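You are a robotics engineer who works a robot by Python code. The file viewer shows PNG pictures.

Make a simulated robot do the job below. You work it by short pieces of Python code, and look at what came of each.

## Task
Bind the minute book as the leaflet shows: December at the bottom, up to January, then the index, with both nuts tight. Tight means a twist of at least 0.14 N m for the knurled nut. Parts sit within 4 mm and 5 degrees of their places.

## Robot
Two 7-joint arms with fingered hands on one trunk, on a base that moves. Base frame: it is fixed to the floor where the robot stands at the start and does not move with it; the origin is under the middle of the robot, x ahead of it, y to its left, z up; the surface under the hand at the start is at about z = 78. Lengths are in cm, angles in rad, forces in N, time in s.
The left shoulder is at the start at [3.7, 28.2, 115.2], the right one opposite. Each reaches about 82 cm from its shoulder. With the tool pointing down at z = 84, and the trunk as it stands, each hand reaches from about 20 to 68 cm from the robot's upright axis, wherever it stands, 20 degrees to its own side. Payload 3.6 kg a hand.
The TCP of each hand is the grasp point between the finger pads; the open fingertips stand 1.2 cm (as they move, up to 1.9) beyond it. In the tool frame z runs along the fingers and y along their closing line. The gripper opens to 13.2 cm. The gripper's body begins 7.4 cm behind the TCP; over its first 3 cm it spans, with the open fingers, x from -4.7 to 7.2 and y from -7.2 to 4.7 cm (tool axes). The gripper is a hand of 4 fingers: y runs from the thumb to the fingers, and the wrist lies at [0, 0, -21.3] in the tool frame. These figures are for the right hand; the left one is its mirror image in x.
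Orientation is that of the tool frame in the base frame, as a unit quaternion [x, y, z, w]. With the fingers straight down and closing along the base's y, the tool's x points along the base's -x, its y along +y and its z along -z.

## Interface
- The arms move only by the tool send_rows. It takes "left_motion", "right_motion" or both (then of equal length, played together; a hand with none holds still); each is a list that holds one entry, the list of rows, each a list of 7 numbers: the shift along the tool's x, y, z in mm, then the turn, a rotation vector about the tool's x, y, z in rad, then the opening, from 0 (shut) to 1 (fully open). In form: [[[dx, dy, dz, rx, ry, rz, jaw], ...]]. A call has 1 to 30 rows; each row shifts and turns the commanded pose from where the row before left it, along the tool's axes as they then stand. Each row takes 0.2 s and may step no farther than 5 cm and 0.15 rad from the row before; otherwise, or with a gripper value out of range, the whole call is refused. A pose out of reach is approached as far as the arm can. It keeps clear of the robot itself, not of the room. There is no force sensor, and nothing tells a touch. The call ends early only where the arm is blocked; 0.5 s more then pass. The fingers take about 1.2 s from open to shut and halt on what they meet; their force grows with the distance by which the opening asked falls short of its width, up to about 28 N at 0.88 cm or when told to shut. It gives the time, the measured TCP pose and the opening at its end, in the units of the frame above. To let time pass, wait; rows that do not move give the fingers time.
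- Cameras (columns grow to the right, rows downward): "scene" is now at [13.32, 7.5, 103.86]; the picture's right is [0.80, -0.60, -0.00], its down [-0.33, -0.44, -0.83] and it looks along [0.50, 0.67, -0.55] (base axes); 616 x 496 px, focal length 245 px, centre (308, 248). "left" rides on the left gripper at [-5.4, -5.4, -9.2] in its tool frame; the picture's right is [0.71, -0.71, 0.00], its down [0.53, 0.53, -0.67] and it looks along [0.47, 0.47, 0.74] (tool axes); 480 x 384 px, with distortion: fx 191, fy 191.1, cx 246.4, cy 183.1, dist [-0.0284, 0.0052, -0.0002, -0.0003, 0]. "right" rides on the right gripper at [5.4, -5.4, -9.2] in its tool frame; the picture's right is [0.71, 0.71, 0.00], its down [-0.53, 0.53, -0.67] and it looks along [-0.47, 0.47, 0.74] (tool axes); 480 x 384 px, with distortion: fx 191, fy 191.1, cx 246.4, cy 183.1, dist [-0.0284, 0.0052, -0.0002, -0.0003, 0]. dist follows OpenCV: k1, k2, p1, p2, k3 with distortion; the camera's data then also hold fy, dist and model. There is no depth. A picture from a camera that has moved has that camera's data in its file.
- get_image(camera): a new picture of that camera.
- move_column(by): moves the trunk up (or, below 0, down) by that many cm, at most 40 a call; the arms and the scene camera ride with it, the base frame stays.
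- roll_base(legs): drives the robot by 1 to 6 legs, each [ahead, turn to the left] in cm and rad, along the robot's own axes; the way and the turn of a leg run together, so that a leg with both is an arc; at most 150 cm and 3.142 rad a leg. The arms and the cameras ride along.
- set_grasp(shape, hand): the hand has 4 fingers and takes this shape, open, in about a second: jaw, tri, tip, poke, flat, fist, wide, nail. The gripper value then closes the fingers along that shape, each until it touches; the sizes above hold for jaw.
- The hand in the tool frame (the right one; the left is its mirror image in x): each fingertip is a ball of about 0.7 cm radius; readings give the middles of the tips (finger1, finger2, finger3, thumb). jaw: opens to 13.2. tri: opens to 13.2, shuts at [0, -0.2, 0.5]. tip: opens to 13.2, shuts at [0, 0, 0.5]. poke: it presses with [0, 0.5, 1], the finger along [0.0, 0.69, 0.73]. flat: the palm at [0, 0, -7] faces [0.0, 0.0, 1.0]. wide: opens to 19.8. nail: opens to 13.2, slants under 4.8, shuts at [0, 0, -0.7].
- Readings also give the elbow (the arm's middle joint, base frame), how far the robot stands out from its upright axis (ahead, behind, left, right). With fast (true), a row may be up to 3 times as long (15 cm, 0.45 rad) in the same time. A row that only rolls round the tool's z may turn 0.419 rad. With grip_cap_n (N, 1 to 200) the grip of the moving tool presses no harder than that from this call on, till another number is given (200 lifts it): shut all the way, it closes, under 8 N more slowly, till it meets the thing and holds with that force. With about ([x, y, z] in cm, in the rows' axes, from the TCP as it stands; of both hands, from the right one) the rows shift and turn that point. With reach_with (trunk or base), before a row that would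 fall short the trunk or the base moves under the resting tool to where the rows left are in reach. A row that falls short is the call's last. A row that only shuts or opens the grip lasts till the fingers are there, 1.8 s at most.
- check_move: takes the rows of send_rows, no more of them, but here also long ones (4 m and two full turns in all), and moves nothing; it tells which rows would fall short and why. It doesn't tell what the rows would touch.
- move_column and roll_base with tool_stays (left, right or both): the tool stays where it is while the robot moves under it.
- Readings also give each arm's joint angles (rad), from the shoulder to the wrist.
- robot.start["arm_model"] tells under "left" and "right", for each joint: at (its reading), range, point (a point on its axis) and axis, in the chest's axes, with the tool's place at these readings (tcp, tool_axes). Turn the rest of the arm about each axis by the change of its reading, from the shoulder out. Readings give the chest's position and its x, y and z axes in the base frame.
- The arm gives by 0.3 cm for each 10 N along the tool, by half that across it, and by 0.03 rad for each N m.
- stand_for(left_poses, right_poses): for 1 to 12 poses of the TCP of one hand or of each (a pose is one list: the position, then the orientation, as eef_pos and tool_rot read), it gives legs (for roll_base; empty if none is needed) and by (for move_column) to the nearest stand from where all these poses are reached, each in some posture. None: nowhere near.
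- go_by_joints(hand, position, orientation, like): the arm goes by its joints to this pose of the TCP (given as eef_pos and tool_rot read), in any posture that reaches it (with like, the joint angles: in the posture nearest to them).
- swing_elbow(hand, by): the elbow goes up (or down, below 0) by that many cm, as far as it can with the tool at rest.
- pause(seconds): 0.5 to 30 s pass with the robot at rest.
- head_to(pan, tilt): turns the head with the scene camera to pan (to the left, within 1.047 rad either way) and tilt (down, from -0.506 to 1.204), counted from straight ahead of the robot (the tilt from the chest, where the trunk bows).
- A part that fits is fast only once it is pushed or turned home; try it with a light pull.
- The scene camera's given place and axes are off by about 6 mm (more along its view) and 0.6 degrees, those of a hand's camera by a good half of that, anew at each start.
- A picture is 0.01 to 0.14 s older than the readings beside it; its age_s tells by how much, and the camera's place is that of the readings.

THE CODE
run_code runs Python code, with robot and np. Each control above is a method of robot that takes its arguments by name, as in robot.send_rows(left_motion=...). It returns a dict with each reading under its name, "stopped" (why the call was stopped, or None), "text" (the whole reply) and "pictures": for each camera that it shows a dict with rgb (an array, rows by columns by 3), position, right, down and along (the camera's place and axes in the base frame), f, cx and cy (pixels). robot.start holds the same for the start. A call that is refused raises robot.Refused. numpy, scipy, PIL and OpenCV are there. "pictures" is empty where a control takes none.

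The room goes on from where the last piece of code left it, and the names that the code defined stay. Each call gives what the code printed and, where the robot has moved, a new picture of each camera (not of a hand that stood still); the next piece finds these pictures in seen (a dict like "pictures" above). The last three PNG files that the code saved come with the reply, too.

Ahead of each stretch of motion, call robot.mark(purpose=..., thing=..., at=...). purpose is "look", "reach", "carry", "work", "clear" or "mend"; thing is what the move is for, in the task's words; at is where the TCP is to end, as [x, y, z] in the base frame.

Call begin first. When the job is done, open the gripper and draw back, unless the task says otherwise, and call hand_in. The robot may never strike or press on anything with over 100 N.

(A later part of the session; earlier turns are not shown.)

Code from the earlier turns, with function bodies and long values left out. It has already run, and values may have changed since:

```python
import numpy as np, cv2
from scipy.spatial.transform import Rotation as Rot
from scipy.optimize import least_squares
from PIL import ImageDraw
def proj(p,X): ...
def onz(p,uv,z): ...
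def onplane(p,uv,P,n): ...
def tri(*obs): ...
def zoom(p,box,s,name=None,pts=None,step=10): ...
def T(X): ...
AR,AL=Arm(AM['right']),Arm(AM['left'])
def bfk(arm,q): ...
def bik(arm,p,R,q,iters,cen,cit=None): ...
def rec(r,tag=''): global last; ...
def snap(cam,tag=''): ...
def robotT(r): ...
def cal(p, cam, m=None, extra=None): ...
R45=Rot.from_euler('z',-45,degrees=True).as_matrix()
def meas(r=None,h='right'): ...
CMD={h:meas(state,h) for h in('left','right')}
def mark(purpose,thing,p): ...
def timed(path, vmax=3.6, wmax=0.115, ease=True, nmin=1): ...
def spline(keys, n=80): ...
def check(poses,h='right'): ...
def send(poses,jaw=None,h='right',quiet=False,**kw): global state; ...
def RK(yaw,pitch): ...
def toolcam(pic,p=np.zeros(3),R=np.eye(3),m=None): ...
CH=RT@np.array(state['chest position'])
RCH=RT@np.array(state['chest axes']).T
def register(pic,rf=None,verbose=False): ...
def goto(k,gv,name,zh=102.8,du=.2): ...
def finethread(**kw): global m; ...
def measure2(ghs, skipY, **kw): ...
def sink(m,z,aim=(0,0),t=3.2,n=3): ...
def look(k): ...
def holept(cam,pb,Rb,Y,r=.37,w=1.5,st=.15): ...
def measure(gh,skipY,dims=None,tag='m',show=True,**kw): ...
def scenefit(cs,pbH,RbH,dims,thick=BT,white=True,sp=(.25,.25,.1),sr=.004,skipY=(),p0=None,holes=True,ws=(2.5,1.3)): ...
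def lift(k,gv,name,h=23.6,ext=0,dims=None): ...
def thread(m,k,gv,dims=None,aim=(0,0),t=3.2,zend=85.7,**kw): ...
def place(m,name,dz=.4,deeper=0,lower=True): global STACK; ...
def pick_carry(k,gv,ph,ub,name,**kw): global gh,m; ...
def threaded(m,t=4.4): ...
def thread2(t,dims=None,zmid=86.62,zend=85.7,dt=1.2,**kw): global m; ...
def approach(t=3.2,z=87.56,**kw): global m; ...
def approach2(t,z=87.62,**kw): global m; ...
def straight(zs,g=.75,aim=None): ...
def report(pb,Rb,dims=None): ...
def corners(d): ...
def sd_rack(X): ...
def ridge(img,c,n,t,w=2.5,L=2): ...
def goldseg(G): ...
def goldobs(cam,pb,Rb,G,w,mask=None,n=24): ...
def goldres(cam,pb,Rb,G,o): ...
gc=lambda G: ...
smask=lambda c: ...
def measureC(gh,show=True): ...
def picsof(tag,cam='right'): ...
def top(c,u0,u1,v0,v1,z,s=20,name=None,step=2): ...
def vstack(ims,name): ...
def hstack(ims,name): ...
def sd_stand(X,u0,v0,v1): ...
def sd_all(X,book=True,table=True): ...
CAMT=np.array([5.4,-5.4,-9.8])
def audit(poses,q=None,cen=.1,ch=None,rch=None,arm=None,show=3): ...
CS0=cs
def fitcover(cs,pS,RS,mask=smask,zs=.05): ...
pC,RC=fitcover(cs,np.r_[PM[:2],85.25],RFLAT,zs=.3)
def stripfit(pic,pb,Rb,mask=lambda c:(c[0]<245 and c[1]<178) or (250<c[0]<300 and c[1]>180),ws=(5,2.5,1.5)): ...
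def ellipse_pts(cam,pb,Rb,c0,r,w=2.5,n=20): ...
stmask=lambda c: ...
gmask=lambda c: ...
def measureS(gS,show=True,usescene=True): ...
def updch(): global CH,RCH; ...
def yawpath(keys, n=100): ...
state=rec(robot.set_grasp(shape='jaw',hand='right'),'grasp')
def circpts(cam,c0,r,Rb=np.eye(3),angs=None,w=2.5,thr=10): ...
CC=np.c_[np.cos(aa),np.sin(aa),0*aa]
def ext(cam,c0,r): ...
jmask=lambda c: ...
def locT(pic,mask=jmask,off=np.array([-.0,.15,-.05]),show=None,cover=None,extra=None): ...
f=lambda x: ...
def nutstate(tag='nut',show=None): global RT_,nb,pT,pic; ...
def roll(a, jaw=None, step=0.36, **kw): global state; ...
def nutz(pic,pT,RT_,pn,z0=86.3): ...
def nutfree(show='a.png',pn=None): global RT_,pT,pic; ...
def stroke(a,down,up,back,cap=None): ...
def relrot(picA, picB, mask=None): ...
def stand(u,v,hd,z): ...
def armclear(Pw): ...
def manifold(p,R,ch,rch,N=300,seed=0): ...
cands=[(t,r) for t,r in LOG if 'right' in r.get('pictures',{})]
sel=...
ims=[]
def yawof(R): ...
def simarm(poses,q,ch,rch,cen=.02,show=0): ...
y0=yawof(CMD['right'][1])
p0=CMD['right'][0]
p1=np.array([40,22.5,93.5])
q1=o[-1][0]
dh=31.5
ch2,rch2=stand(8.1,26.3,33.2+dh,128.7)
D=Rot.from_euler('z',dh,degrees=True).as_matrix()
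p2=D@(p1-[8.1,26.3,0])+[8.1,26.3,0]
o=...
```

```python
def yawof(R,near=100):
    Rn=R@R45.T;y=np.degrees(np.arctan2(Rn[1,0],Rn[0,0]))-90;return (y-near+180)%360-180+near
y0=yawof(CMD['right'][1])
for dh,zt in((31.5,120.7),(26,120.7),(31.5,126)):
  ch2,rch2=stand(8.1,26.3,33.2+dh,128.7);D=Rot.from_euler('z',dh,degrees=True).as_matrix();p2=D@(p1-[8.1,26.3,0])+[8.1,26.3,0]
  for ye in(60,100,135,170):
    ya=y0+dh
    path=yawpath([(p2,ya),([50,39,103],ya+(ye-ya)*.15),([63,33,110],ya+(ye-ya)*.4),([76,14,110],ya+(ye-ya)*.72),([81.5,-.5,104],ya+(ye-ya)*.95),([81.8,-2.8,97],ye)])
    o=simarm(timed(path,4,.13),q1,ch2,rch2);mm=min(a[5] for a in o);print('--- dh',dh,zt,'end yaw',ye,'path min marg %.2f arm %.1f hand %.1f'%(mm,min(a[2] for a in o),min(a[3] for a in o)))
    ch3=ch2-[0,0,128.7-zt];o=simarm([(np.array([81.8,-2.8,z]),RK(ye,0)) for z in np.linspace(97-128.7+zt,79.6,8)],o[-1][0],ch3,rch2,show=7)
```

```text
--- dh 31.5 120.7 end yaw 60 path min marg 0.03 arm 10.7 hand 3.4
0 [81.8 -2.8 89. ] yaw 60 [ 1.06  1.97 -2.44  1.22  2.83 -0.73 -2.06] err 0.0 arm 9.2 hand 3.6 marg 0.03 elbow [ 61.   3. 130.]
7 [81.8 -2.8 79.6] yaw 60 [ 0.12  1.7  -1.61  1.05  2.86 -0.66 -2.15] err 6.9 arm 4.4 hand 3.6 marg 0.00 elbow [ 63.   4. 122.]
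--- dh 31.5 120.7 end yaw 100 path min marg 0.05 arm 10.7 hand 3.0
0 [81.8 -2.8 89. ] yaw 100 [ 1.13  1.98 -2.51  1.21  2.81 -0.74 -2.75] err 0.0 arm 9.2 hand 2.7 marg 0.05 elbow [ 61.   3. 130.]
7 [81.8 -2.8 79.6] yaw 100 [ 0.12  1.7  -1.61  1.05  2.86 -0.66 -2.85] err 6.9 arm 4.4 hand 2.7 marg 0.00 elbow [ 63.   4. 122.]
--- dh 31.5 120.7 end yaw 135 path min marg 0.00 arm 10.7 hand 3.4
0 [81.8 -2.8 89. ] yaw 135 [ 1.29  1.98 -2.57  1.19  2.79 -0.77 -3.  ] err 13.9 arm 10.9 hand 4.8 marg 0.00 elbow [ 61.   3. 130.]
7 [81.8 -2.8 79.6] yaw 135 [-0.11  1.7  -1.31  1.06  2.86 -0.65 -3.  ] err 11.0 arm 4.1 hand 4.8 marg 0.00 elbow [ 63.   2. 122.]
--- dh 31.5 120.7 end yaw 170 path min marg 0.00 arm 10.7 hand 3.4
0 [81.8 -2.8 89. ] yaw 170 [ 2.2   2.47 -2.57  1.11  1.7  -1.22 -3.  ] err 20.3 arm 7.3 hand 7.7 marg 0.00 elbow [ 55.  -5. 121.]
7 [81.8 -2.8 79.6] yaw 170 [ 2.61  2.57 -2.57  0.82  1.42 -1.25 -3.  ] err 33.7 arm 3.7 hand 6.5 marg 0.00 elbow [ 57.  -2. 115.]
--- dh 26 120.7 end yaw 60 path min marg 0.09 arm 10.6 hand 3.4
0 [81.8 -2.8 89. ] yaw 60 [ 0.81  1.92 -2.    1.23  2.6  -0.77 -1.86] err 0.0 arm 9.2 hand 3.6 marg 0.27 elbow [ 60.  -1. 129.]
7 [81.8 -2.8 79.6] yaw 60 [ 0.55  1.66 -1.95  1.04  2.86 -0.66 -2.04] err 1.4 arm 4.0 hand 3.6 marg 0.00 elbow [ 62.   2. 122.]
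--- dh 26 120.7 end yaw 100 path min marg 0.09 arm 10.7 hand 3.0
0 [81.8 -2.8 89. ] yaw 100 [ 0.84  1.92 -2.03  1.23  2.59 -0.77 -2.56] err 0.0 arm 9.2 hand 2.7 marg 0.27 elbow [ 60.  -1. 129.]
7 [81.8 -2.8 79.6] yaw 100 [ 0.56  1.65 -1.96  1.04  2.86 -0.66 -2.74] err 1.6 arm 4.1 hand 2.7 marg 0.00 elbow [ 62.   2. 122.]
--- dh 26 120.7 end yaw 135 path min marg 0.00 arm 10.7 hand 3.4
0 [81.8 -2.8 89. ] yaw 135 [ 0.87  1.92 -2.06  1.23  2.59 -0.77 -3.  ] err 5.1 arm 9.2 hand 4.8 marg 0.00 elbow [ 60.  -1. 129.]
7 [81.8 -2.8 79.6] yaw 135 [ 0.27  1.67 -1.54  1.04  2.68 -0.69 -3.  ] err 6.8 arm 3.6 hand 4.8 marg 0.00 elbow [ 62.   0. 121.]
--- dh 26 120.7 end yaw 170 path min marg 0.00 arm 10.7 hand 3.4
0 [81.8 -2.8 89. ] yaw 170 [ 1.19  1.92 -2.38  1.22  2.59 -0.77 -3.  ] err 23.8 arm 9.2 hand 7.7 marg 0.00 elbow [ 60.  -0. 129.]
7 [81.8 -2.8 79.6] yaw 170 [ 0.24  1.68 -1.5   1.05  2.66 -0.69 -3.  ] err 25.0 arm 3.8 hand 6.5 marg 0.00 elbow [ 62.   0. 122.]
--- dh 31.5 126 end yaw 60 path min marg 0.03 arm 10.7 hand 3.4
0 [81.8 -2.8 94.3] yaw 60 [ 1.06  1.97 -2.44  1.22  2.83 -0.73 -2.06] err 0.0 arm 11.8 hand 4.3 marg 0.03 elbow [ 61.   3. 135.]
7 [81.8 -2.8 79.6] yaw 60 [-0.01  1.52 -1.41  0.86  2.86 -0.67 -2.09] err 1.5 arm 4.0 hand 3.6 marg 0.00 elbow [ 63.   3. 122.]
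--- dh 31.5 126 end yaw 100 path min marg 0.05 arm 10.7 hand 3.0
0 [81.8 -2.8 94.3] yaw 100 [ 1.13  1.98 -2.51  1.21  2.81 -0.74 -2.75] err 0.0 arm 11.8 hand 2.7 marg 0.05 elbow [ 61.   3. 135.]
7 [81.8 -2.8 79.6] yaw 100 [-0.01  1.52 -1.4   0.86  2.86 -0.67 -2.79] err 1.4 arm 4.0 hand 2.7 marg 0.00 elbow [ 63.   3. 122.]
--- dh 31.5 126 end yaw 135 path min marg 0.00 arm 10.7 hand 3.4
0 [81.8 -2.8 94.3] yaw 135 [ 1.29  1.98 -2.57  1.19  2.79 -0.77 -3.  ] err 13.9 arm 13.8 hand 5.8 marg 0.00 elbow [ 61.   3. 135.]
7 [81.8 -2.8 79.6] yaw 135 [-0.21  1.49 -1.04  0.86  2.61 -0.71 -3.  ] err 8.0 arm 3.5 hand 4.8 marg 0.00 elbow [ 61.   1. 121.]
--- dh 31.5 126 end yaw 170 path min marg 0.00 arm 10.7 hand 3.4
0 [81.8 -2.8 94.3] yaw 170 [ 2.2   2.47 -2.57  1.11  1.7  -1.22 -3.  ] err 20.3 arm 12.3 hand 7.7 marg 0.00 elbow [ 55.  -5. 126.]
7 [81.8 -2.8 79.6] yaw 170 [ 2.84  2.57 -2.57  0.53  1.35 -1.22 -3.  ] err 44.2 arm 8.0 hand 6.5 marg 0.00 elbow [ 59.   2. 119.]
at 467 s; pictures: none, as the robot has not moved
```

```python
p1=np.array([43.5,22,92.5]);pp1=timed(yawpath([(p0,y0),(p0+[0,0,2.6],y0),(p0+[3,-.3,4.8],y0-6),(p1,y0-20)]),3,.12)
o=simarm(pp1,state['right_joint angles'],CH,RCH,show=3);q1=o[-1][0]
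dh=27;ch2,rch2=stand(8.1,26.3,33.2+dh,128.7);D=Rot.from_euler('z',dh,degrees=True).as_matrix();p2=D@(p1-[8.1,26.3,0])+[8.1,26.3,0];ya=y0-20+dh;ye=50
for z1,z2 in((103,104),(107,109)):
    path=yawpath([(p2,ya),([55,41,99],ya+(ye-ya)*.15),([70,38,z1],ya+(ye-ya)*.35),([79,22,z2],ya+(ye-ya)*.6),([81.6,3,z2-1],ya+(ye-ya)*.9),([81.8,-2.8,97],ye)])
    pp=timed(path,4,.13);o=simarm(pp,q1,ch2,rch2,show=3)
    ch3=ch2-[0,0,8];o=simarm([(np.array([81.8,-2.8,z]),RK(ye,0)) for z in np.linspace(89,79.6,8)],o[-1][0],ch3,rch2,show=2)
```

```text
0 [35.1 22.8 88. ] yaw 104 [ 0.83  0.82 -1.58  2.35  0.78 -1.45 -0.25] err 0.0 arm 9.8 hand 10.6 marg 0.16 elbow [ 54.   1. 115.]
3 [39.2 22.4 92.2] yaw 96 [ 0.89  0.96 -1.46  2.41  0.94 -1.44 -0.21] err 0.0 arm 11.7 hand 13.2 marg 0.11 elbow [ 55.  -1. 119.]
6 [43.5 22.  92.5] yaw 84 [ 0.88  1.05 -1.39  2.33  1.02 -1.38 -0.17] err 0.0 arm 13.2 hand 9.9 marg 0.18 elbow [ 55.  -4. 121.]
0 [42.6 38.9 93.1] yaw 110 [ 0.9   1.08 -1.38  2.33  1.06 -1.37 -0.19] err 0.0 arm 10.5 hand 7.1 marg 0.19 elbow [ 64.  21. 121.]
3 [51.8 40.9 97.8] yaw 104 [ 0.97  1.3  -1.28  2.19  1.32 -1.3  -0.42] err 0.0 arm 15.3 hand 6.3 marg 0.32 elbow [ 65.  17. 127.]
6 [ 62.8  40.2 101.4] yaw 96 [ 0.99  1.47 -1.22  1.96  1.53 -1.28 -0.7 ] err 0.0 arm 15.7 hand 4.4 marg 0.56 elbow [ 65.  13. 131.]
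9 [ 72.9  35.5 103.4] yaw 86 [ 0.96  1.6  -1.2   1.7   1.67 -1.26 -0.92] err 0.0 arm 16.5 hand 3.5 marg 0.75 elbow [ 65.   9. 133.]
12 [ 78.1  25.2 104. ] yaw 77 [ 0.82  1.82 -1.24  1.64  1.83 -1.15 -1.09] err 0.0 arm 18.3 hand 5.9 marg 0.75 elbow [ 62.   4. 136.]
15 [ 80.5  13.8 103.8] yaw 67 [ 0.69  2.   -1.36  1.56  2.06 -0.99 -1.27] err 0.0 arm 19.4 hand 8.2 marg 0.57 elbow [ 59.   0. 140.]
18 [ 81.6   2.3 102.8] yaw 55 [ 0.6   2.06 -1.58  1.4   2.38 -0.88 -1.53] err 0.0 arm 19.2 hand 9.1 marg 0.49 elbow [ 58.  -1. 141.]
21 [81.8 -2.8 97. ] yaw 50 [ 0.54  1.93 -1.77  1.24  2.66 -0.76 -1.72] err 0.0 arm 13.6 hand 6.1 marg 0.21 elbow [ 60.  -0. 137.]
0 [81.8 -2.8 89. ] yaw 50 [ 0.53  1.93 -1.77  1.24  2.66 -0.76 -1.72] err 0.0 arm 9.2 hand 4.3 marg 0.21 elbow [ 60.  -0. 129.]
2 [81.8 -2.8 86.3] yaw 50 [ 0.51  1.86 -1.79  1.2   2.71 -0.72 -1.76] err 0.0 arm 8.0 hand 4.3 marg 0.15 elbow [ 61.   1. 127.]
4 [81.8 -2.8 83.6] yaw 50 [ 0.47  1.79 -1.79  1.15  2.77 -0.69 -1.8 ] err 0.0 arm 6.3 hand 4.3 marg 0.09 elbow [ 62.   1. 125.]
6 [81.8 -2.8 80.9] yaw 50 [ 0.43  1.71 -1.79  1.08  2.83 -0.67 -1.83] err 0.0 arm 4.7 hand 4.3 marg 0.04 elbow [ 62.   2. 123.]
7 [81.8 -2.8 79.6] yaw 50 [ 0.4   1.67 -1.78  1.05  2.85 -0.66 -1.85] err 0.0 arm 4.0 hand 4.3 marg 0.01 elbow [ 62.   2. 122.]
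0 [42.7 38.9 93. ] yaw 110 [ 0.89  1.08 -1.38  2.33  1.06 -1.37 -0.19] err 0.0 arm 10.5 hand 7.0 marg 0.19 elbow [ 64.  21. 121.]
3 [52.2 40.9 97.6] yaw 104 [ 0.97  1.3  -1.28  2.18  1.32 -1.3  -0.43] err 0.0 arm 15.1 hand 6.3 marg 0.33 elbow [ 65.  16. 127.]
6 [ 62.6  40.2 103.3] yaw 96 [ 1.02  1.49 -1.2   1.98  1.56 -1.31 -0.7 ] err 0.0 arm 17.4 hand 6.1 marg 0.54 elbow [ 65.  12. 132.]
9 [ 72.5  36.  107.7] yaw 87 [ 1.03  1.64 -1.17  1.73  1.72 -1.36 -0.92] err 0.0 arm 20.5 hand 5.6 marg 0.65 elbow [ 64.   9. 135.]
12 [ 78.   25.6 108.9] yaw 78 [ 0.92  1.87 -1.21  1.65  1.86 -1.27 -1.1 ] err 0.0 arm 22.6 hand 8.1 marg 0.70 elbow [ 62.   3. 138.]
15 [ 80.4  14.  108.8] yaw 67 [ 0.8   2.07 -1.35  1.58  2.05 -1.13 -1.27] err 0.0 arm 23.7 hand 10.1 marg 0.50 elbow [ 58.  -1. 141.]
18 [ 81.6   2.2 107.7] yaw 55 [ 0.74  2.15 -1.59  1.42  2.3  -1.01 -1.49] err 0.0 arm 23.3 hand 10.6 marg 0.41 elbow [ 56.  -2. 143.]
21 [81.8 -2.5 98.3] yaw 50 [ 0.69  1.96 -1.88  1.26  2.6  -0.79 -1.69] err 0.0 arm 14.8 hand 6.7 marg 0.27 elbow [ 60.  -0. 138.]
22 [81.8 -2.8 97. ] yaw 50 [ 0.68  1.93 -1.9   1.24  2.65 -0.76 -1.72] err 0.0 arm 13.6 hand 6.1 marg 0.21 elbow [ 60.  -0. 137.]
0 [81.8 -2.8 89. ] yaw 50 [ 0.67  1.93 -1.9   1.24  2.65 -0.76 -1.72] err 0.0 arm 9.2 hand 4.3 marg 0.21 elbow [ 60.  -0. 129.]
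2 [81.8 -2.8 86.3] yaw 50 [ 0.64  1.86 -1.93  1.2   2.73 -0.72 -1.77] err 0.0 arm 8.0 hand 4.3 marg 0.13 elbow [ 61.   1. 128.]
4 [81.8 -2.8 83.6] yaw 50 [ 0.59  1.79 -1.93  1.15  2.81 -0.69 -1.82] err 0.0 arm 6.4 hand 4.3 marg 0.05 elbow [ 62.   1. 125.]
6 [81.8 -2.8 80.9] yaw 50 [ 0.51  1.71 -1.91  1.08  2.86 -0.67 -1.87] err 0.9 arm 4.8 hand 4.3 marg 0.00 elbow [ 62.   2. 123.]
7 [81.8 -2.8 79.6] yaw 50 [ 0.46  1.67 -1.86  1.05  2.86 -0.66 -1.88] err 1.5 arm 4.1 hand 4.3 marg 0.00 elbow [ 63.   2. 122.]
at 467 s; pictures: none, as the robot has not moved
```

```python
mark('clear','knurled nut',p1);send(pp1,jaw=5.0/13.2,grip_cap_n=12)
sn=snap('scene','nut1done');cs=register(sn);zoom(cs,(270,260,520,460),4,'b.png')
mark('reach','second knurled nut',[81.8,-2.8,79.6])
state=rec(robot.roll_base(legs=[[0,float(np.radians(27))]]),'base');print(state['stopped'],robotT(state),np.degrees(robotT(state)[2]))
updch();CMD['right']=meas();print(CH,CMD['right'][0],yawof(CMD['right'][1]),state['right_joint angles'])
state=rec(robot.head_to(pan=-1.045,tilt=.45),'head')
```

```text
t=469.0 n=7 at [43.3  22.25 92.43] dp [-0.2   0.25 -0.07] drot(mrad) [ 1.02 -5.91  9.12] w 4.99 q [0.881, 1.035, -1.384, 2.334, 1.014, -1.398, -0.168] chest 128.75
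None [ 9.47 25.65  1.06] 60.57761242074984
[  9.46  25.58 128.82] [42.84 38.44 92.55] 111.83942225305253 [0.883, 1.033, -1.384, 2.334, 1.014, -1.4, -0.168]
at 472 s; pictures: scene, right, left, b.png
```

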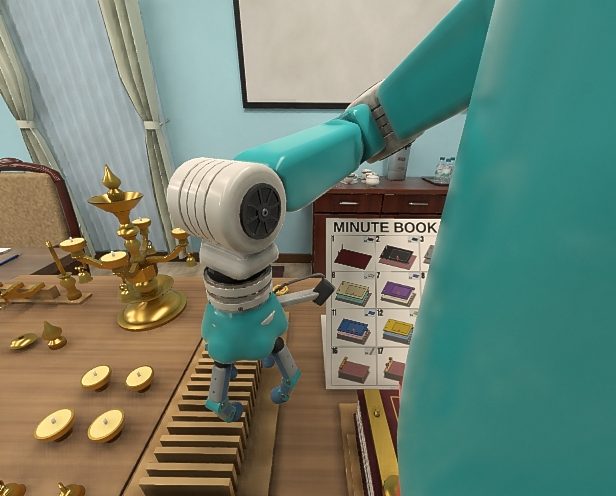

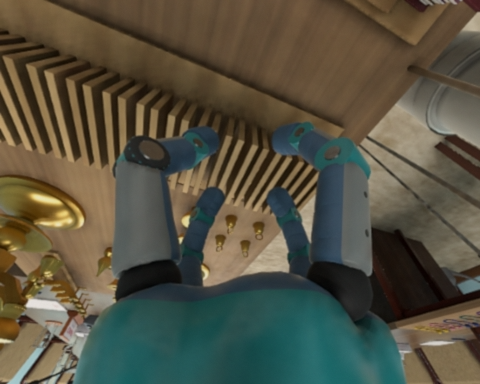

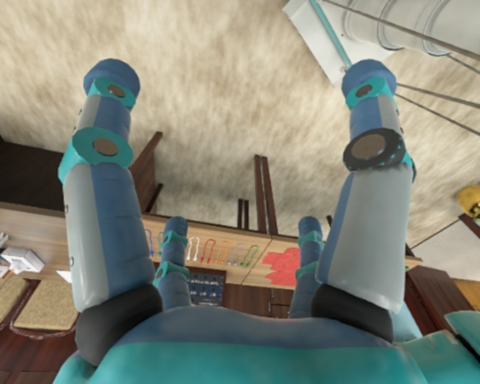

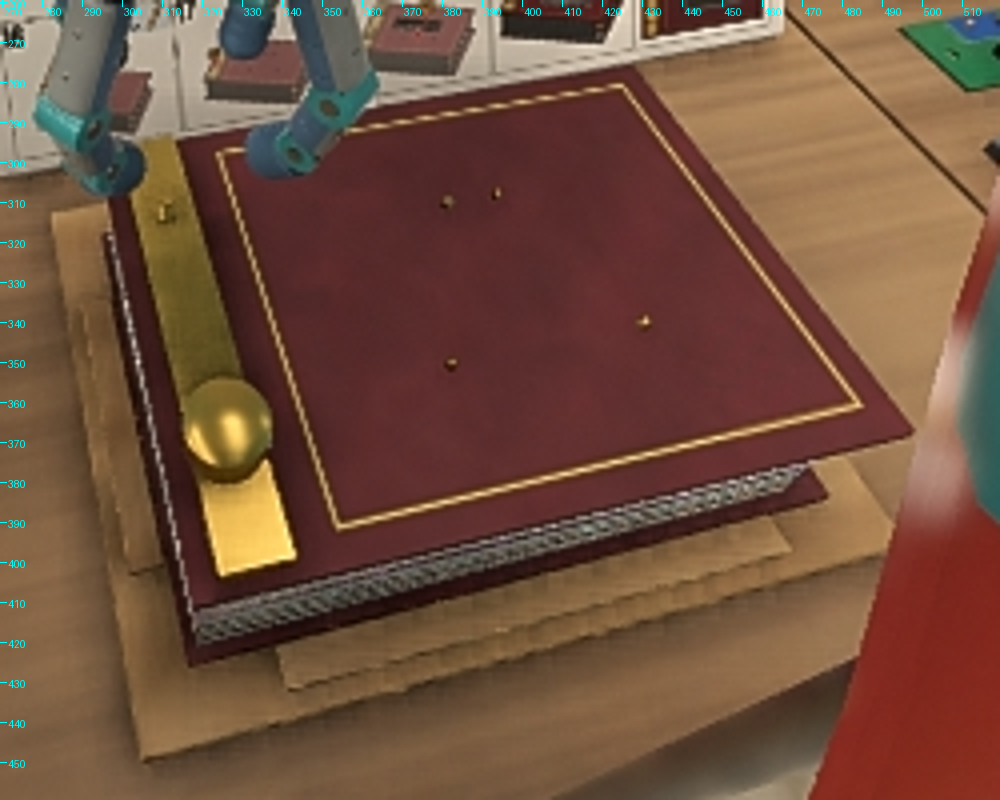

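```python
pC2,RC2=fitcover(cs,pC.copy(),RC.copy(),mask=lambda c:c[0]>503 or (c[0]<368 and c[1]<308),zs=.05)
sn=snap('scene','st2');c=cal(sn,'scene');print(c['position'])
zoom(c,(290,190,460,496),3.5,'a.png',step=20,pts=proj(c,[[66.5,29.2,105],[51.2,29.2,79],[66.5,5,105],[43,23.1,87.05],[35,23.1,87.5],[46.9,24.95,85.3]]))
pic=snap('right','st2');c=cal(pic,'right');ax=robotT(state)
im=top(c,0,45,10,55,78.3,18,step=5);d=ImageDraw.Draw(im)
for r_ in(12,15):d.ellipse([(55-ax[1]-r_)*18,(45-ax[0]-r_)*18,(55-ax[1]+r_)*18,(45-ax[0]+r_)*18],outline='red')
im.save('b.png');print(c['position'])
```

```text
[39.02 23.14 85.34] [ 0.21 -0.18 -0.67] 83 0.16
[ 23.51  32.06 119.29]
[ 45.55  31.02 102.1 ]
at 472 s; pictures: a.png, b.png
```

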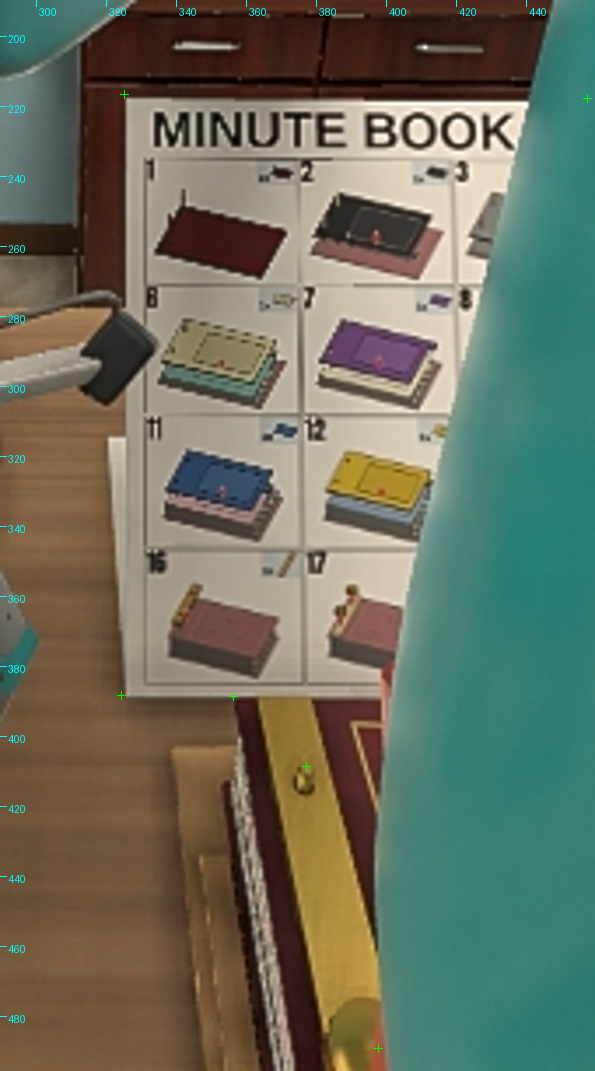

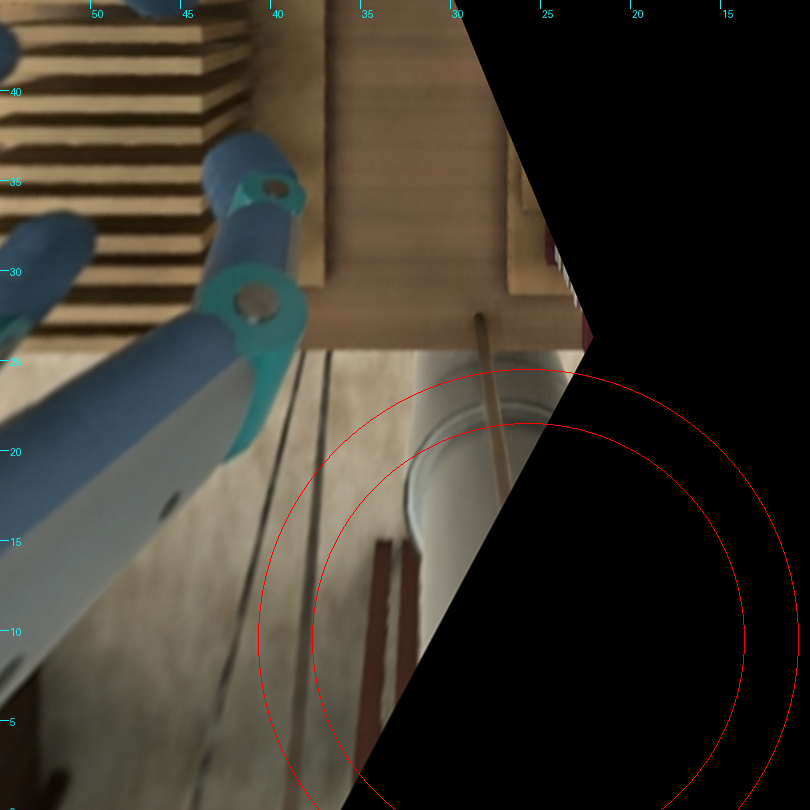

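```python
HEAD=cal(sn,'scene')['position']
p2=CMD['right'][0];ya=yawof(CMD['right'][1]);ye=48
path=yawpath([(p2,ya),([55,41,99.5],ya+(ye-ya)*.15),([70,38,104.5],ya+(ye-ya)*.35),([79,22,104.8],ya+(ye-ya)*.6),([81.6,3,103],ya+(ye-ya)*.9),([81.8,-2.8,96],ye)])
pp=timed(path,4,.13);o=simarm(pp,state['right_joint angles'],CH,RCH,show=4);print(check(pp))
simarm([(np.array([81.8,-2.8,z]),RK(ye,0)) for z in np.linspace(96,79.6,8)],o[-1][0],CH,RCH,show=7)
simarm([(np.array([81.8,-2.8,z]),RK(ye,0)) for z in np.linspace(90,79.6,8)],o[-1][0],CH-[0,0,6],RCH,show=7);
```

```text
0 [43.8 38.8 93.2] yaw 111 [ 0.9   1.06 -1.36  2.31  1.06 -1.39 -0.2 ] err 0.0 arm 10.1 hand 7.2 marg 0.20 elbow [ 65.  20. 121.]
4 [ 56.2  41.  100. ] yaw 101 [ 1.    1.35 -1.22  2.13  1.41 -1.32 -0.49] err 0.0 arm 15.7 hand 6.9 marg 0.39 elbow [ 67.  15. 129.]
8 [ 70.6  37.7 104.5] yaw 89 [ 0.99  1.56 -1.17  1.8   1.64 -1.32 -0.81] err 0.0 arm 17.7 hand 4.4 marg 0.69 elbow [ 66.  10. 133.]
12 [ 78.3  24.5 104.8] yaw 76 [ 0.81  1.85 -1.22  1.7   1.83 -1.14 -1.03] err 0.0 arm 19.1 hand 6.4 marg 0.71 elbow [ 63.   2. 137.]
16 [ 81.1   9.2 104. ] yaw 61 [ 0.65  2.08 -1.43  1.6   2.14 -0.92 -1.28] err 0.0 arm 19.9 hand 8.8 marg 0.49 elbow [ 60.  -1. 142.]
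20 [81.8 -2.2 97.1] yaw 49 [ 0.58  1.98 -1.78  1.36  2.57 -0.71 -1.61] err 0.0 arm 14.2 hand 6.8 marg 0.29 elbow [ 61.  -1. 139.]
21 [81.8 -2.8 96. ] yaw 48 [ 0.57  1.95 -1.81  1.33  2.63 -0.69 -1.65] err 0.0 arm 12.9 hand 6.1 marg 0.23 elbow [ 61.  -1. 138.]
every row is in reach
0 [81.8 -2.8 96. ] yaw 48 [ 0.56  1.95 -1.81  1.33  2.63 -0.69 -1.65] err 0.0 arm 12.9 hand 6.1 marg 0.23 elbow [ 61.  -1. 138.]
7 [81.8 -2.8 79.6] yaw 48 [ 0.26  1.45 -1.67  0.87  2.86 -0.61 -1.83] err 0.7 arm 4.7 hand 4.5 marg 0.00 elbow [ 64.   2. 123.]
0 [81.8 -2.8 90. ] yaw 48 [ 0.56  1.95 -1.81  1.33  2.63 -0.69 -1.65] err 0.0 arm 9.6 hand 4.5 marg 0.23 elbow [ 61.  -1. 132.]
7 [81.8 -2.8 79.6] yaw 48 [ 0.41  1.65 -1.81  1.1   2.86 -0.58 -1.81] err 0.2 arm 4.9 hand 4.5 marg 0.00 elbow [ 64.   1. 123.]
at 472 s; pictures: scene
```

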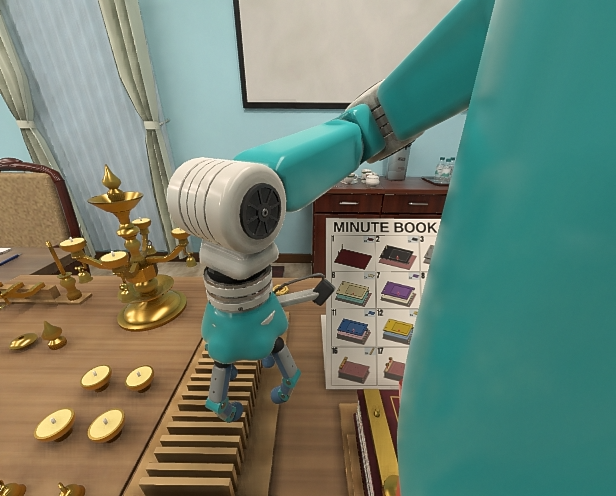

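```python
path=yawpath([(p2,ya),([55,41,99.5],ya+(ye-ya)*.15),([70,38,104.5],ya+(ye-ya)*.35),([79,22,104.8],ya+(ye-ya)*.6),([81.6,3,102],ya+(ye-ya)*.88),([81.8,-2.4,96],ye+1),([81.8,-2.8,91],ye)])
pp=timed(path,4,.13);o=simarm(pp,state['right_joint angles'],CH,RCH);print(len(pp),min(a[2] for a in o),min(a[3] for a in o),o[-1][0])
send(pp);print(T(state['right_elbow']),o[-1][4])
pic=snap('right','n2a');c=cal(pic,'right');top(c,68,90,-18,18,78.25,30,'a.png')
```

```text
23 10.015050972970728 3.813040458001261 [ 0.5   1.81 -1.83  1.24  2.75 -0.62 -1.73]
t=477.1 n=23 at [82.07 -2.62 90.96] dp [ 0.27  0.18 -0.04] drot(mrad) [2.26 1.7  0.4 ] w 4.95 q [0.417, 1.812, -1.738, 1.23, 2.747, -0.635, -1.731] chest 128.82
[ 62.88   0.33 133.81] [ 63.06   0.28 134.15]
at 477 s; pictures: scene, right, a.png
```

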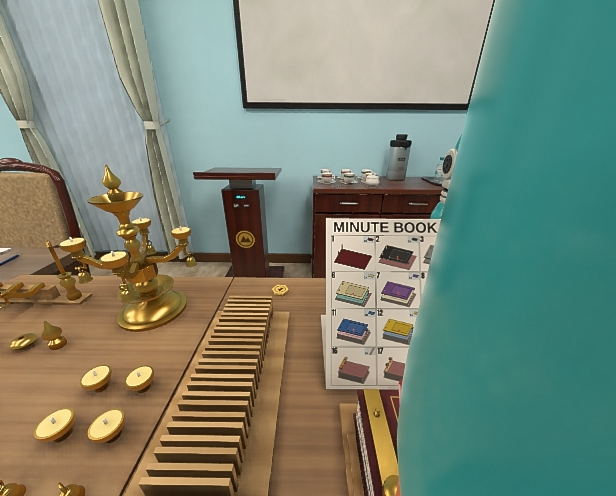

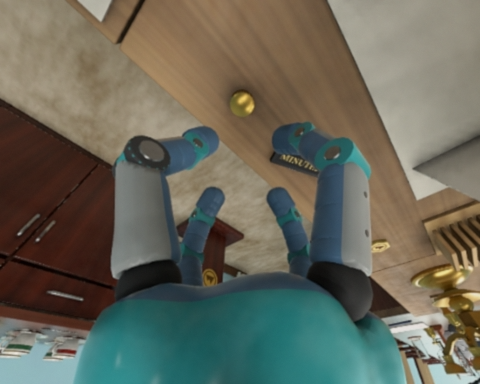

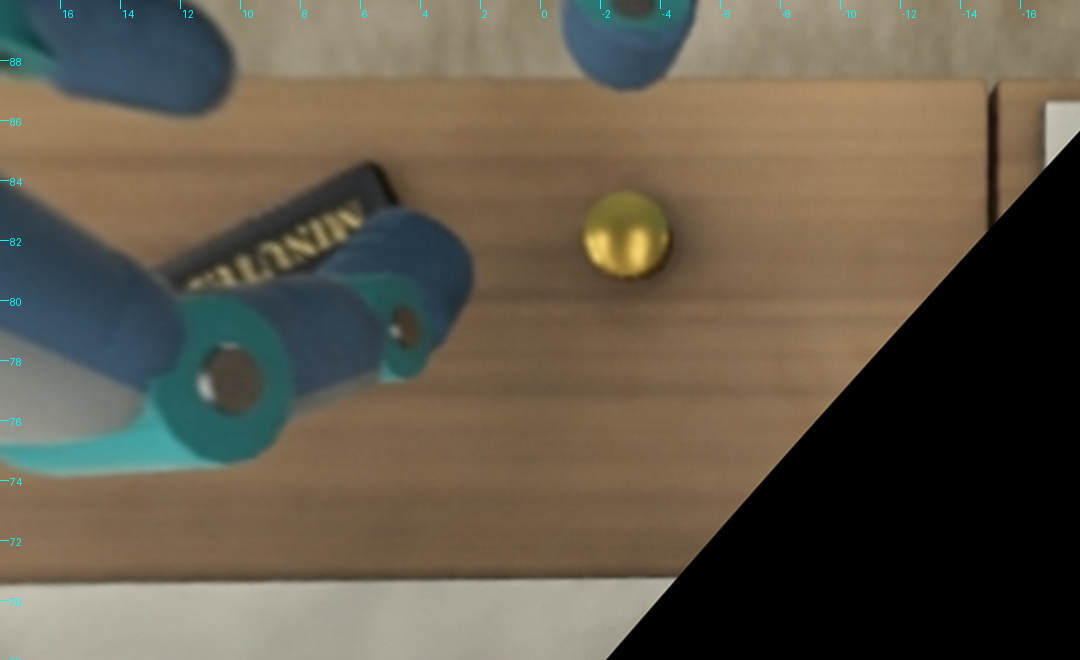

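```python
p,R=meas();n2=onz(c,np.array([242.6,104.2]),78.25+1.18);print(n2)
p0,R0=CMD['right'];d=np.r_[n2[:2]-p[:2],0]
pp=[(p0+d*f+[0,0,-z],R0) for f,z in((.4,1),(.8,3),(1,5.4),(1,7.3),(1,8.2))];o=simarm(pp,state['right_joint angles'],CH,RCH,show=4)
send(pp,jaw=4.4/13.2);print(T(state['right_elbow']))
q=np.array(state['right_joint angles']);print(armclear(bfk(AR,q[None])[2]@RCH.T+CH))
pic=snap('right','n2b');zoom(pic,(210,115,280,185),14,'a.png',step=5)
```

```text
[81.8  -3.12 79.43]
0 [81.7 -3.  90. ] yaw 48 [ 0.4   1.79 -1.74  1.22  2.75 -0.61 -1.73] err 0.0 arm 9.4 hand 4.3 marg 0.11 elbow [ 63.   0. 133.]
4 [81.5 -3.3 82.8] yaw 48 [ 0.29  1.57 -1.69  1.02  2.86 -0.59 -1.82] err 0.2 arm 6.7 hand 4.0 marg 0.00 elbow [ 64.   1. 127.]
t=478.4 n=5 at [81.5  -3.41 82.63] dp [-0.03 -0.11 -0.17] drot(mrad) [2.55 3.67 0.4 ] w 4.35 q [0.239, 1.573, -1.63, 1.009, 2.847, -0.597, -1.824] chest 128.79
[ 63.93   0.97 126.41]
[6.63]
at 479 s; pictures: scene, right, a.png
```

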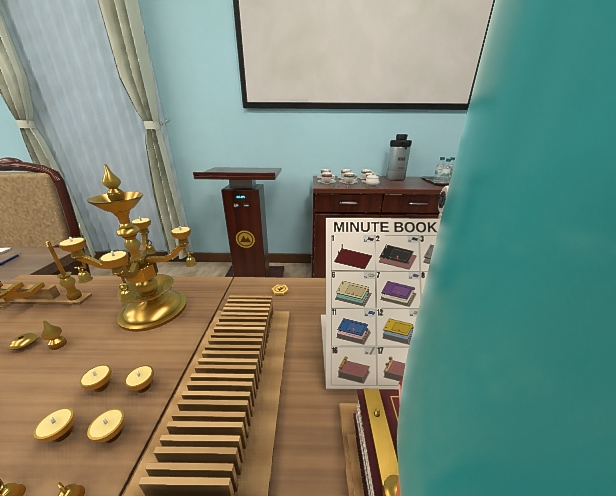

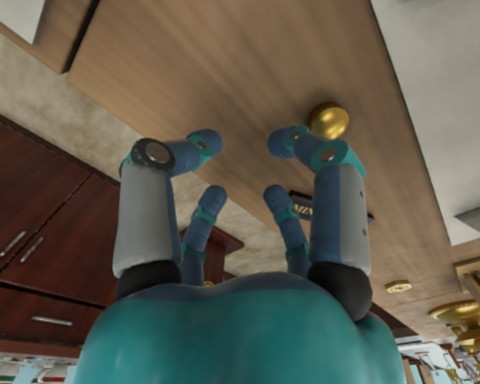

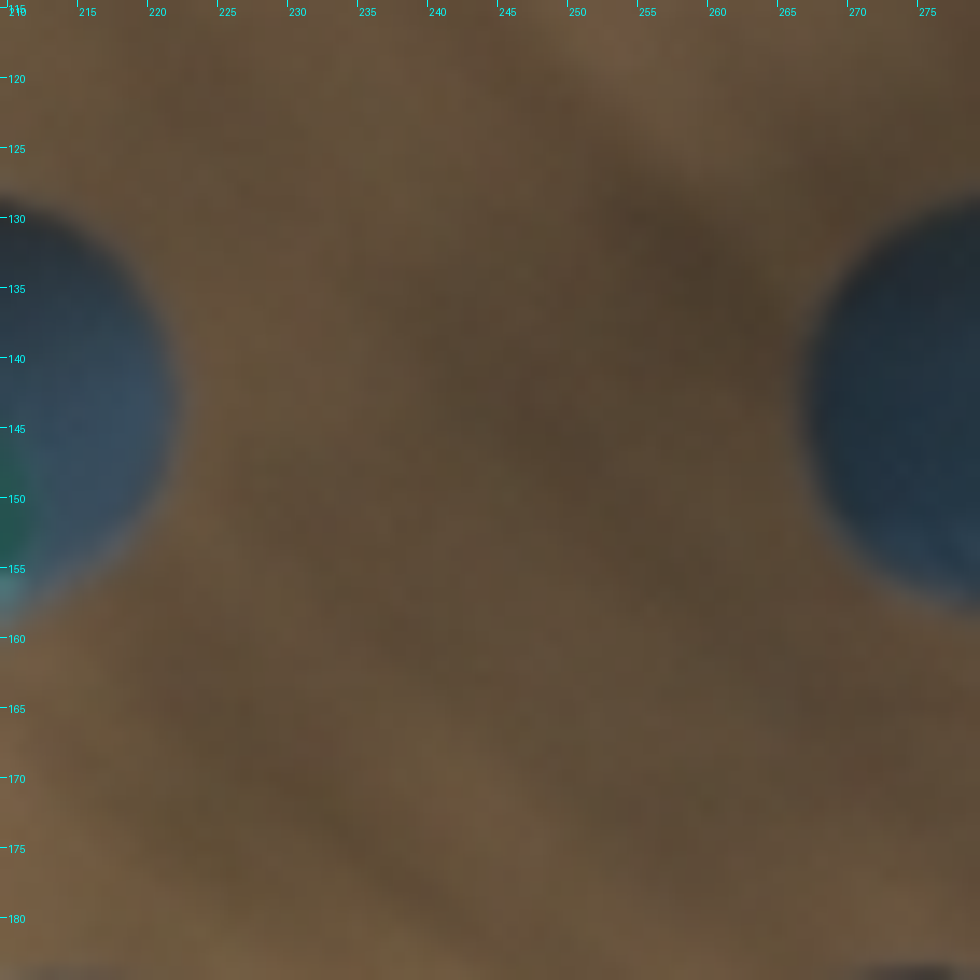

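```python
cA=picsof('n2a')[-1];cB=picsof('n2b')[-1];print(cA['position'],cB['position'],pic.get('age_s'),robotT(state))
vstack([top(cA,68,90,-18,18,78.25,24),top(cB,68,90,-18,18,78.25,24)],'a.png')
```

```text
[ 76.56  -8.51 100.5 ] [76.06 -9.28 92.34] 0.029 [ 9.47 25.65  1.06]
at 479 s; pictures: a.png
```

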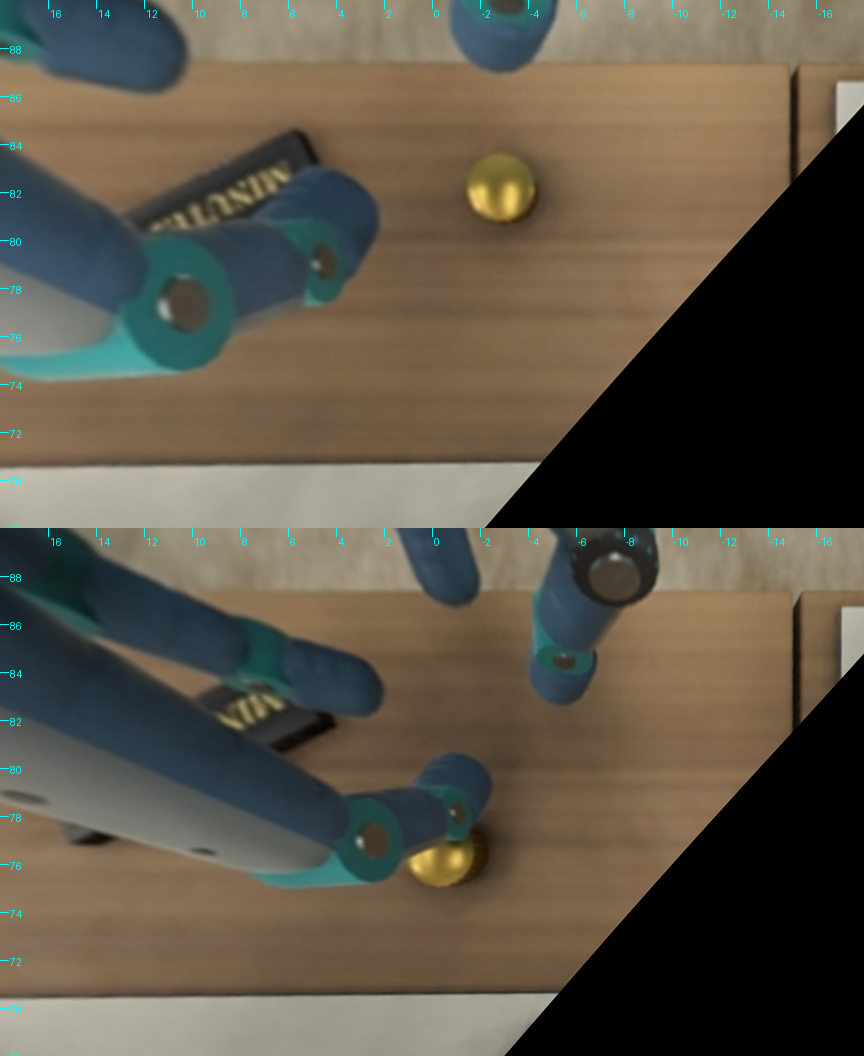

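```python
pic=snap('right','n2c');c=cal(pic,'right');zoom(pic,(295,90,365,160),14,'a.png',step=5)
s2=picsof('st2','scene')[0];lf=picsof('lift')
zoom(CS0,(234,120,256,142),20,'b.png',step=5);hstack([zoom(CS0,(234,120,256,142),20,step=5),zoom(s2,(316,208,338,230),20,step=5),zoom(lf[-5],(132,96,154,118),20,step=5)],'b.png')
```

```text
at 479 s; pictures: a.png, b.png
```

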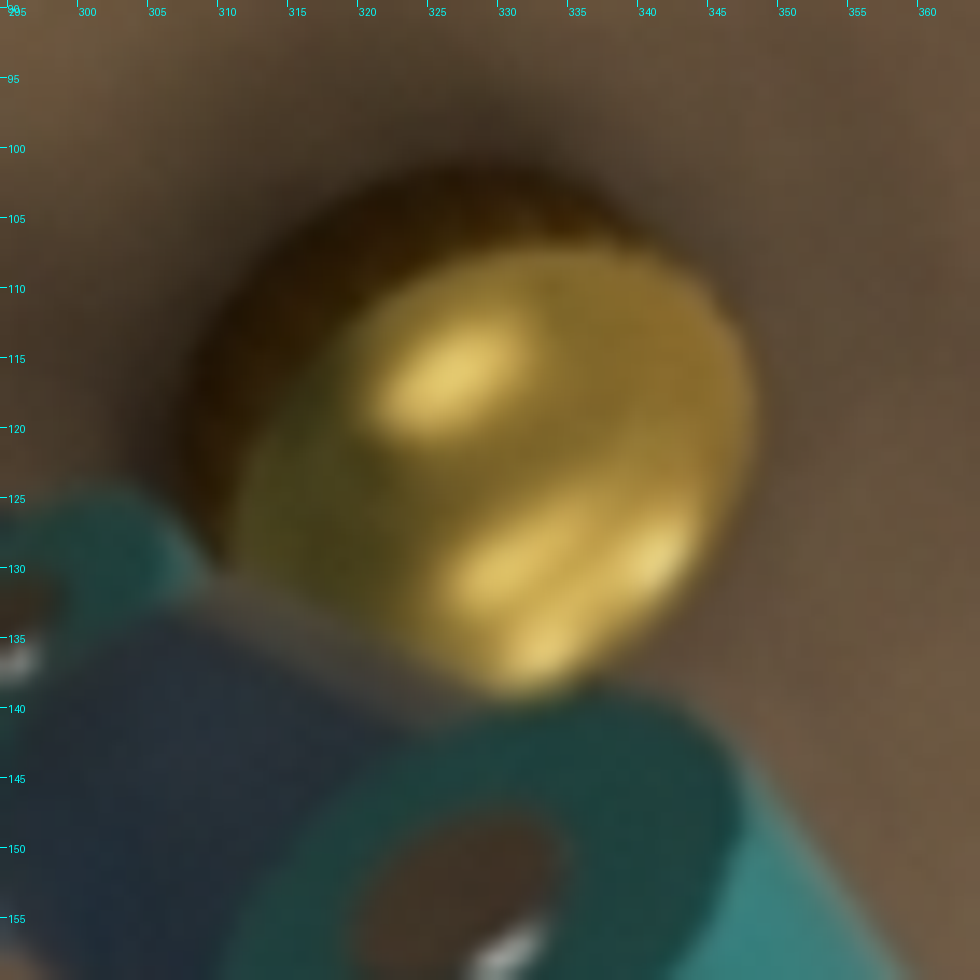

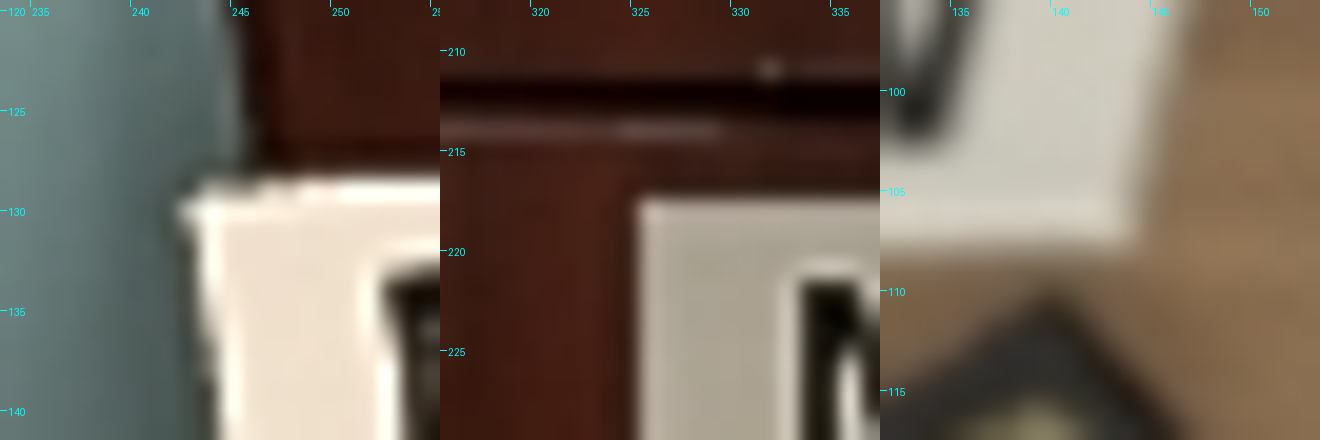

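```python
print(tri((CS0,np.array([242.6,129.2])),(s2,np.array([325.3,217.4])),(lf[-5],np.array([144.4,107.7]))))
for cc in(lf[-5],lf[-1],lf[-6]):print(onplane(cc,np.array([[100,107.7]]),[0,0,104.7],[0,0,1]) if cc is lf[-5] else '',end='')
f=lambda x:np.r_[(ext(c,np.r_[x[:2],x[2]+1.18],1.32)-[310.9,348.7,106.9,0])[:3],ext(c,np.r_[x[:2],x[2]],1.32)[[0,2]]-[307,100.8],(x[2]-78.25)*5]
o=least_squares(f,[76.3,-1,78.25]);n2=o.x;print('nut',n2,o.fun)
q=np.array(state['right_joint angles']);p0,R0=CMD['right']
for tl in(0,3,6):
  for ye in(80,95):
    Re=Rot.from_euler('y',tl,degrees=True).as_matrix()@RK(ye,0)
    pp=timed(spline([(p0,R0),(np.r_[n2[:2],82.6],Re),(np.r_[n2[:2],79.6],Re)]),2,.12)
    print('tilt',tl,'yaw',ye);o=simarm(pp,q,CH,RCH,show=99)
    Pw=bfk(AR,o[-1][0][None])[2][0]@RCH.T+CH;fa=Pw[3]+(Pw[5]-Pw[3])*np.linspace(0,1,15)[:,None];print('   axis dist',sd_all(fa).round(1),'wrist',Pw[5])
```

```text
(array([ 66.49,  29.06, 104.83]), [array([ 0.3, -0.5]), array([ 0.4, -0.1]), array([ 1. , -0.3])])
[[ 66.55  22.02 104.7 ]]nut [75.6  -0.73 78.25] [ 0.02 -0.04 -0.02  0.03  0.01  0.02]
tilt 0 yaw 80
0 [81.2 -3.1 82.8] yaw 50 [ 0.25  1.58 -1.63  1.05  2.81 -0.57 -1.82] err 0.0 arm 6.6 hand 4.0 marg 0.05 elbow [ 64.   1. 127.]
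8 [75.6 -0.7 79.6] yaw 80 [ 0.2   1.6  -1.58  1.3   2.6  -0.35 -2.13] err 0.0 arm 1.8 hand 0.5 marg 0.26 elbow [ 63.   0. 127.]
   axis dist [22.2 20.2 18.3 16.3 14.5 12.7 11.   9.4  8.1  6.9  6.2  6.1  6.7  7.8  9.2] wrist [ 75.59  -0.73 100.89]
tilt 0 yaw 95
0 [81.3 -3.2 82.8] yaw 50 [ 0.25  1.58 -1.63  1.04  2.82 -0.58 -1.83] err 0.0 arm 6.6 hand 4.0 marg 0.05 elbow [ 64.   1. 127.]
10 [75.6 -0.7 79.6] yaw 95 [ 0.16  1.6  -1.52  1.3   2.55 -0.35 -2.35] err 0.0 arm 1.7 hand 0.5 marg 0.31 elbow [ 63.  -0. 127.]
   axis dist [22.1 20.2 18.2 16.3 14.4 12.6 10.9  9.3  8.   6.9  6.1  6.1  6.7  7.8  9.2] wrist [ 75.59  -0.73 100.89]
tilt 3 yaw 80
0 [81.2 -3.1 82.8] yaw 50 [ 0.25  1.58 -1.63  1.04  2.82 -0.58 -1.82] err 0.0 arm 6.6 hand 4.0 marg 0.05 elbow [ 64.   1. 127.]
8 [75.6 -0.7 79.6] yaw 80 [ 0.2   1.58 -1.57  1.24  2.62 -0.44 -2.15] err 0.0 arm 2.4 hand 0.7 marg 0.24 elbow [ 63.   0. 127.]
   axis dist [21.6 19.7 17.8 15.9 14.1 12.4 10.8  9.3  8.2  7.2  6.7  6.9  7.6  8.8 10.3] wrist [ 76.7   -0.73 100.86]
tilt 3 yaw 95
0 [81.3 -3.2 82.8] yaw 50 [ 0.25  1.58 -1.63  1.03  2.82 -0.58 -1.83] err 0.0 arm 6.6 hand 3.9 marg 0.04 elbow [ 64.   1. 127.]
10 [75.6 -0.7 79.6] yaw 95 [ 0.16  1.58 -1.51  1.24  2.58 -0.45 -2.38] err 0.0 arm 2.4 hand 0.7 marg 0.28 elbow [ 63.  -0. 126.]
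   axis dist [21.5 19.6 17.7 15.8 14.  12.3 10.7  9.3  8.1  7.2  6.7  6.9  7.6  8.8 10.3] wrist [ 76.7   -0.73 100.86]
tilt 6 yaw 80
0 [81.2 -3.1 82.8] yaw 50 [ 0.25  1.58 -1.63  1.04  2.82 -0.58 -1.82] err 0.0 arm 6.6 hand 4.0 marg 0.05 elbow [ 64.   1. 127.]
8 [75.6 -0.7 79.6] yaw 80 [ 0.21  1.56 -1.56  1.18  2.64 -0.53 -2.17] err 0.0 arm 3.2 hand 0.9 marg 0.22 elbow [ 63.   1. 126.]
   axis dist [20.9 19.  17.2 15.4 13.6 12.  10.5  9.3  8.2  7.5  7.3  7.7  8.6  9.8 11.3] wrist [ 77.81  -0.73 100.78]
tilt 6 yaw 95
0 [81.3 -3.2 82.8] yaw 50 [ 0.25  1.58 -1.63  1.03  2.82 -0.59 -1.83] err 0.0 arm 6.6 hand 3.9 marg 0.04 elbow [ 64.   1. 127.]
10 [75.6 -0.7 79.6] yaw 95 [ 0.17  1.56 -1.5   1.18  2.6  -0.54 -2.41] err 0.0 arm 3.1 hand 0.9 marg 0.27 elbow [ 63.   0. 126.]
   axis dist [20.9 19.  17.1 15.3 13.5 11.9 10.4  9.2  8.2  7.4  7.3  7.7  8.6  9.8 11.3] wrist [ 77.81  -0.73 100.78]
at 479 s; pictures: none, as the robot has not moved
```

```python
p,R=meas();tg=n2[:2]-(p-p0)[:2]
pp=timed(yawpath([(p0,48),(np.r_[p0[:2]*.4+tg*.6,82.7],78),(np.r_[tg,81.9],90)]),2,.12)
send(pp);q=np.array(state['right_joint angles']);print(T(state['right_elbow']),armclear(bfk(AR,q[None])[2]@RCH.T+CH))
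pic=snap('right','n2d');zoom(pic,(210,115,280,185),14,'a.png',step=5);ct=toolcam(pic);p,R=meas()
print(ext(ct,[0,0,p[2]-78.25-1.18],1.32),ext(ct,[0,0,p[2]-78.25],1.32))
```

```text
t=480.6 n=9 at [75.63 -0.6  81.87] dp [ 0.01  0.01 -0.03] drot(mrad) [ 0.44 -1.95  1.29] w 4.36 q [-0.028, 1.662, -1.276, 1.377, 2.377, -0.387, -2.129] chest 128.93
[ 62.86  -1.55 129.11] [2.33]
[227.35 262.62 138.66 168.43] [228.45 261.68 130.86 159.84]
at 481 s; pictures: scene, right, a.png
```

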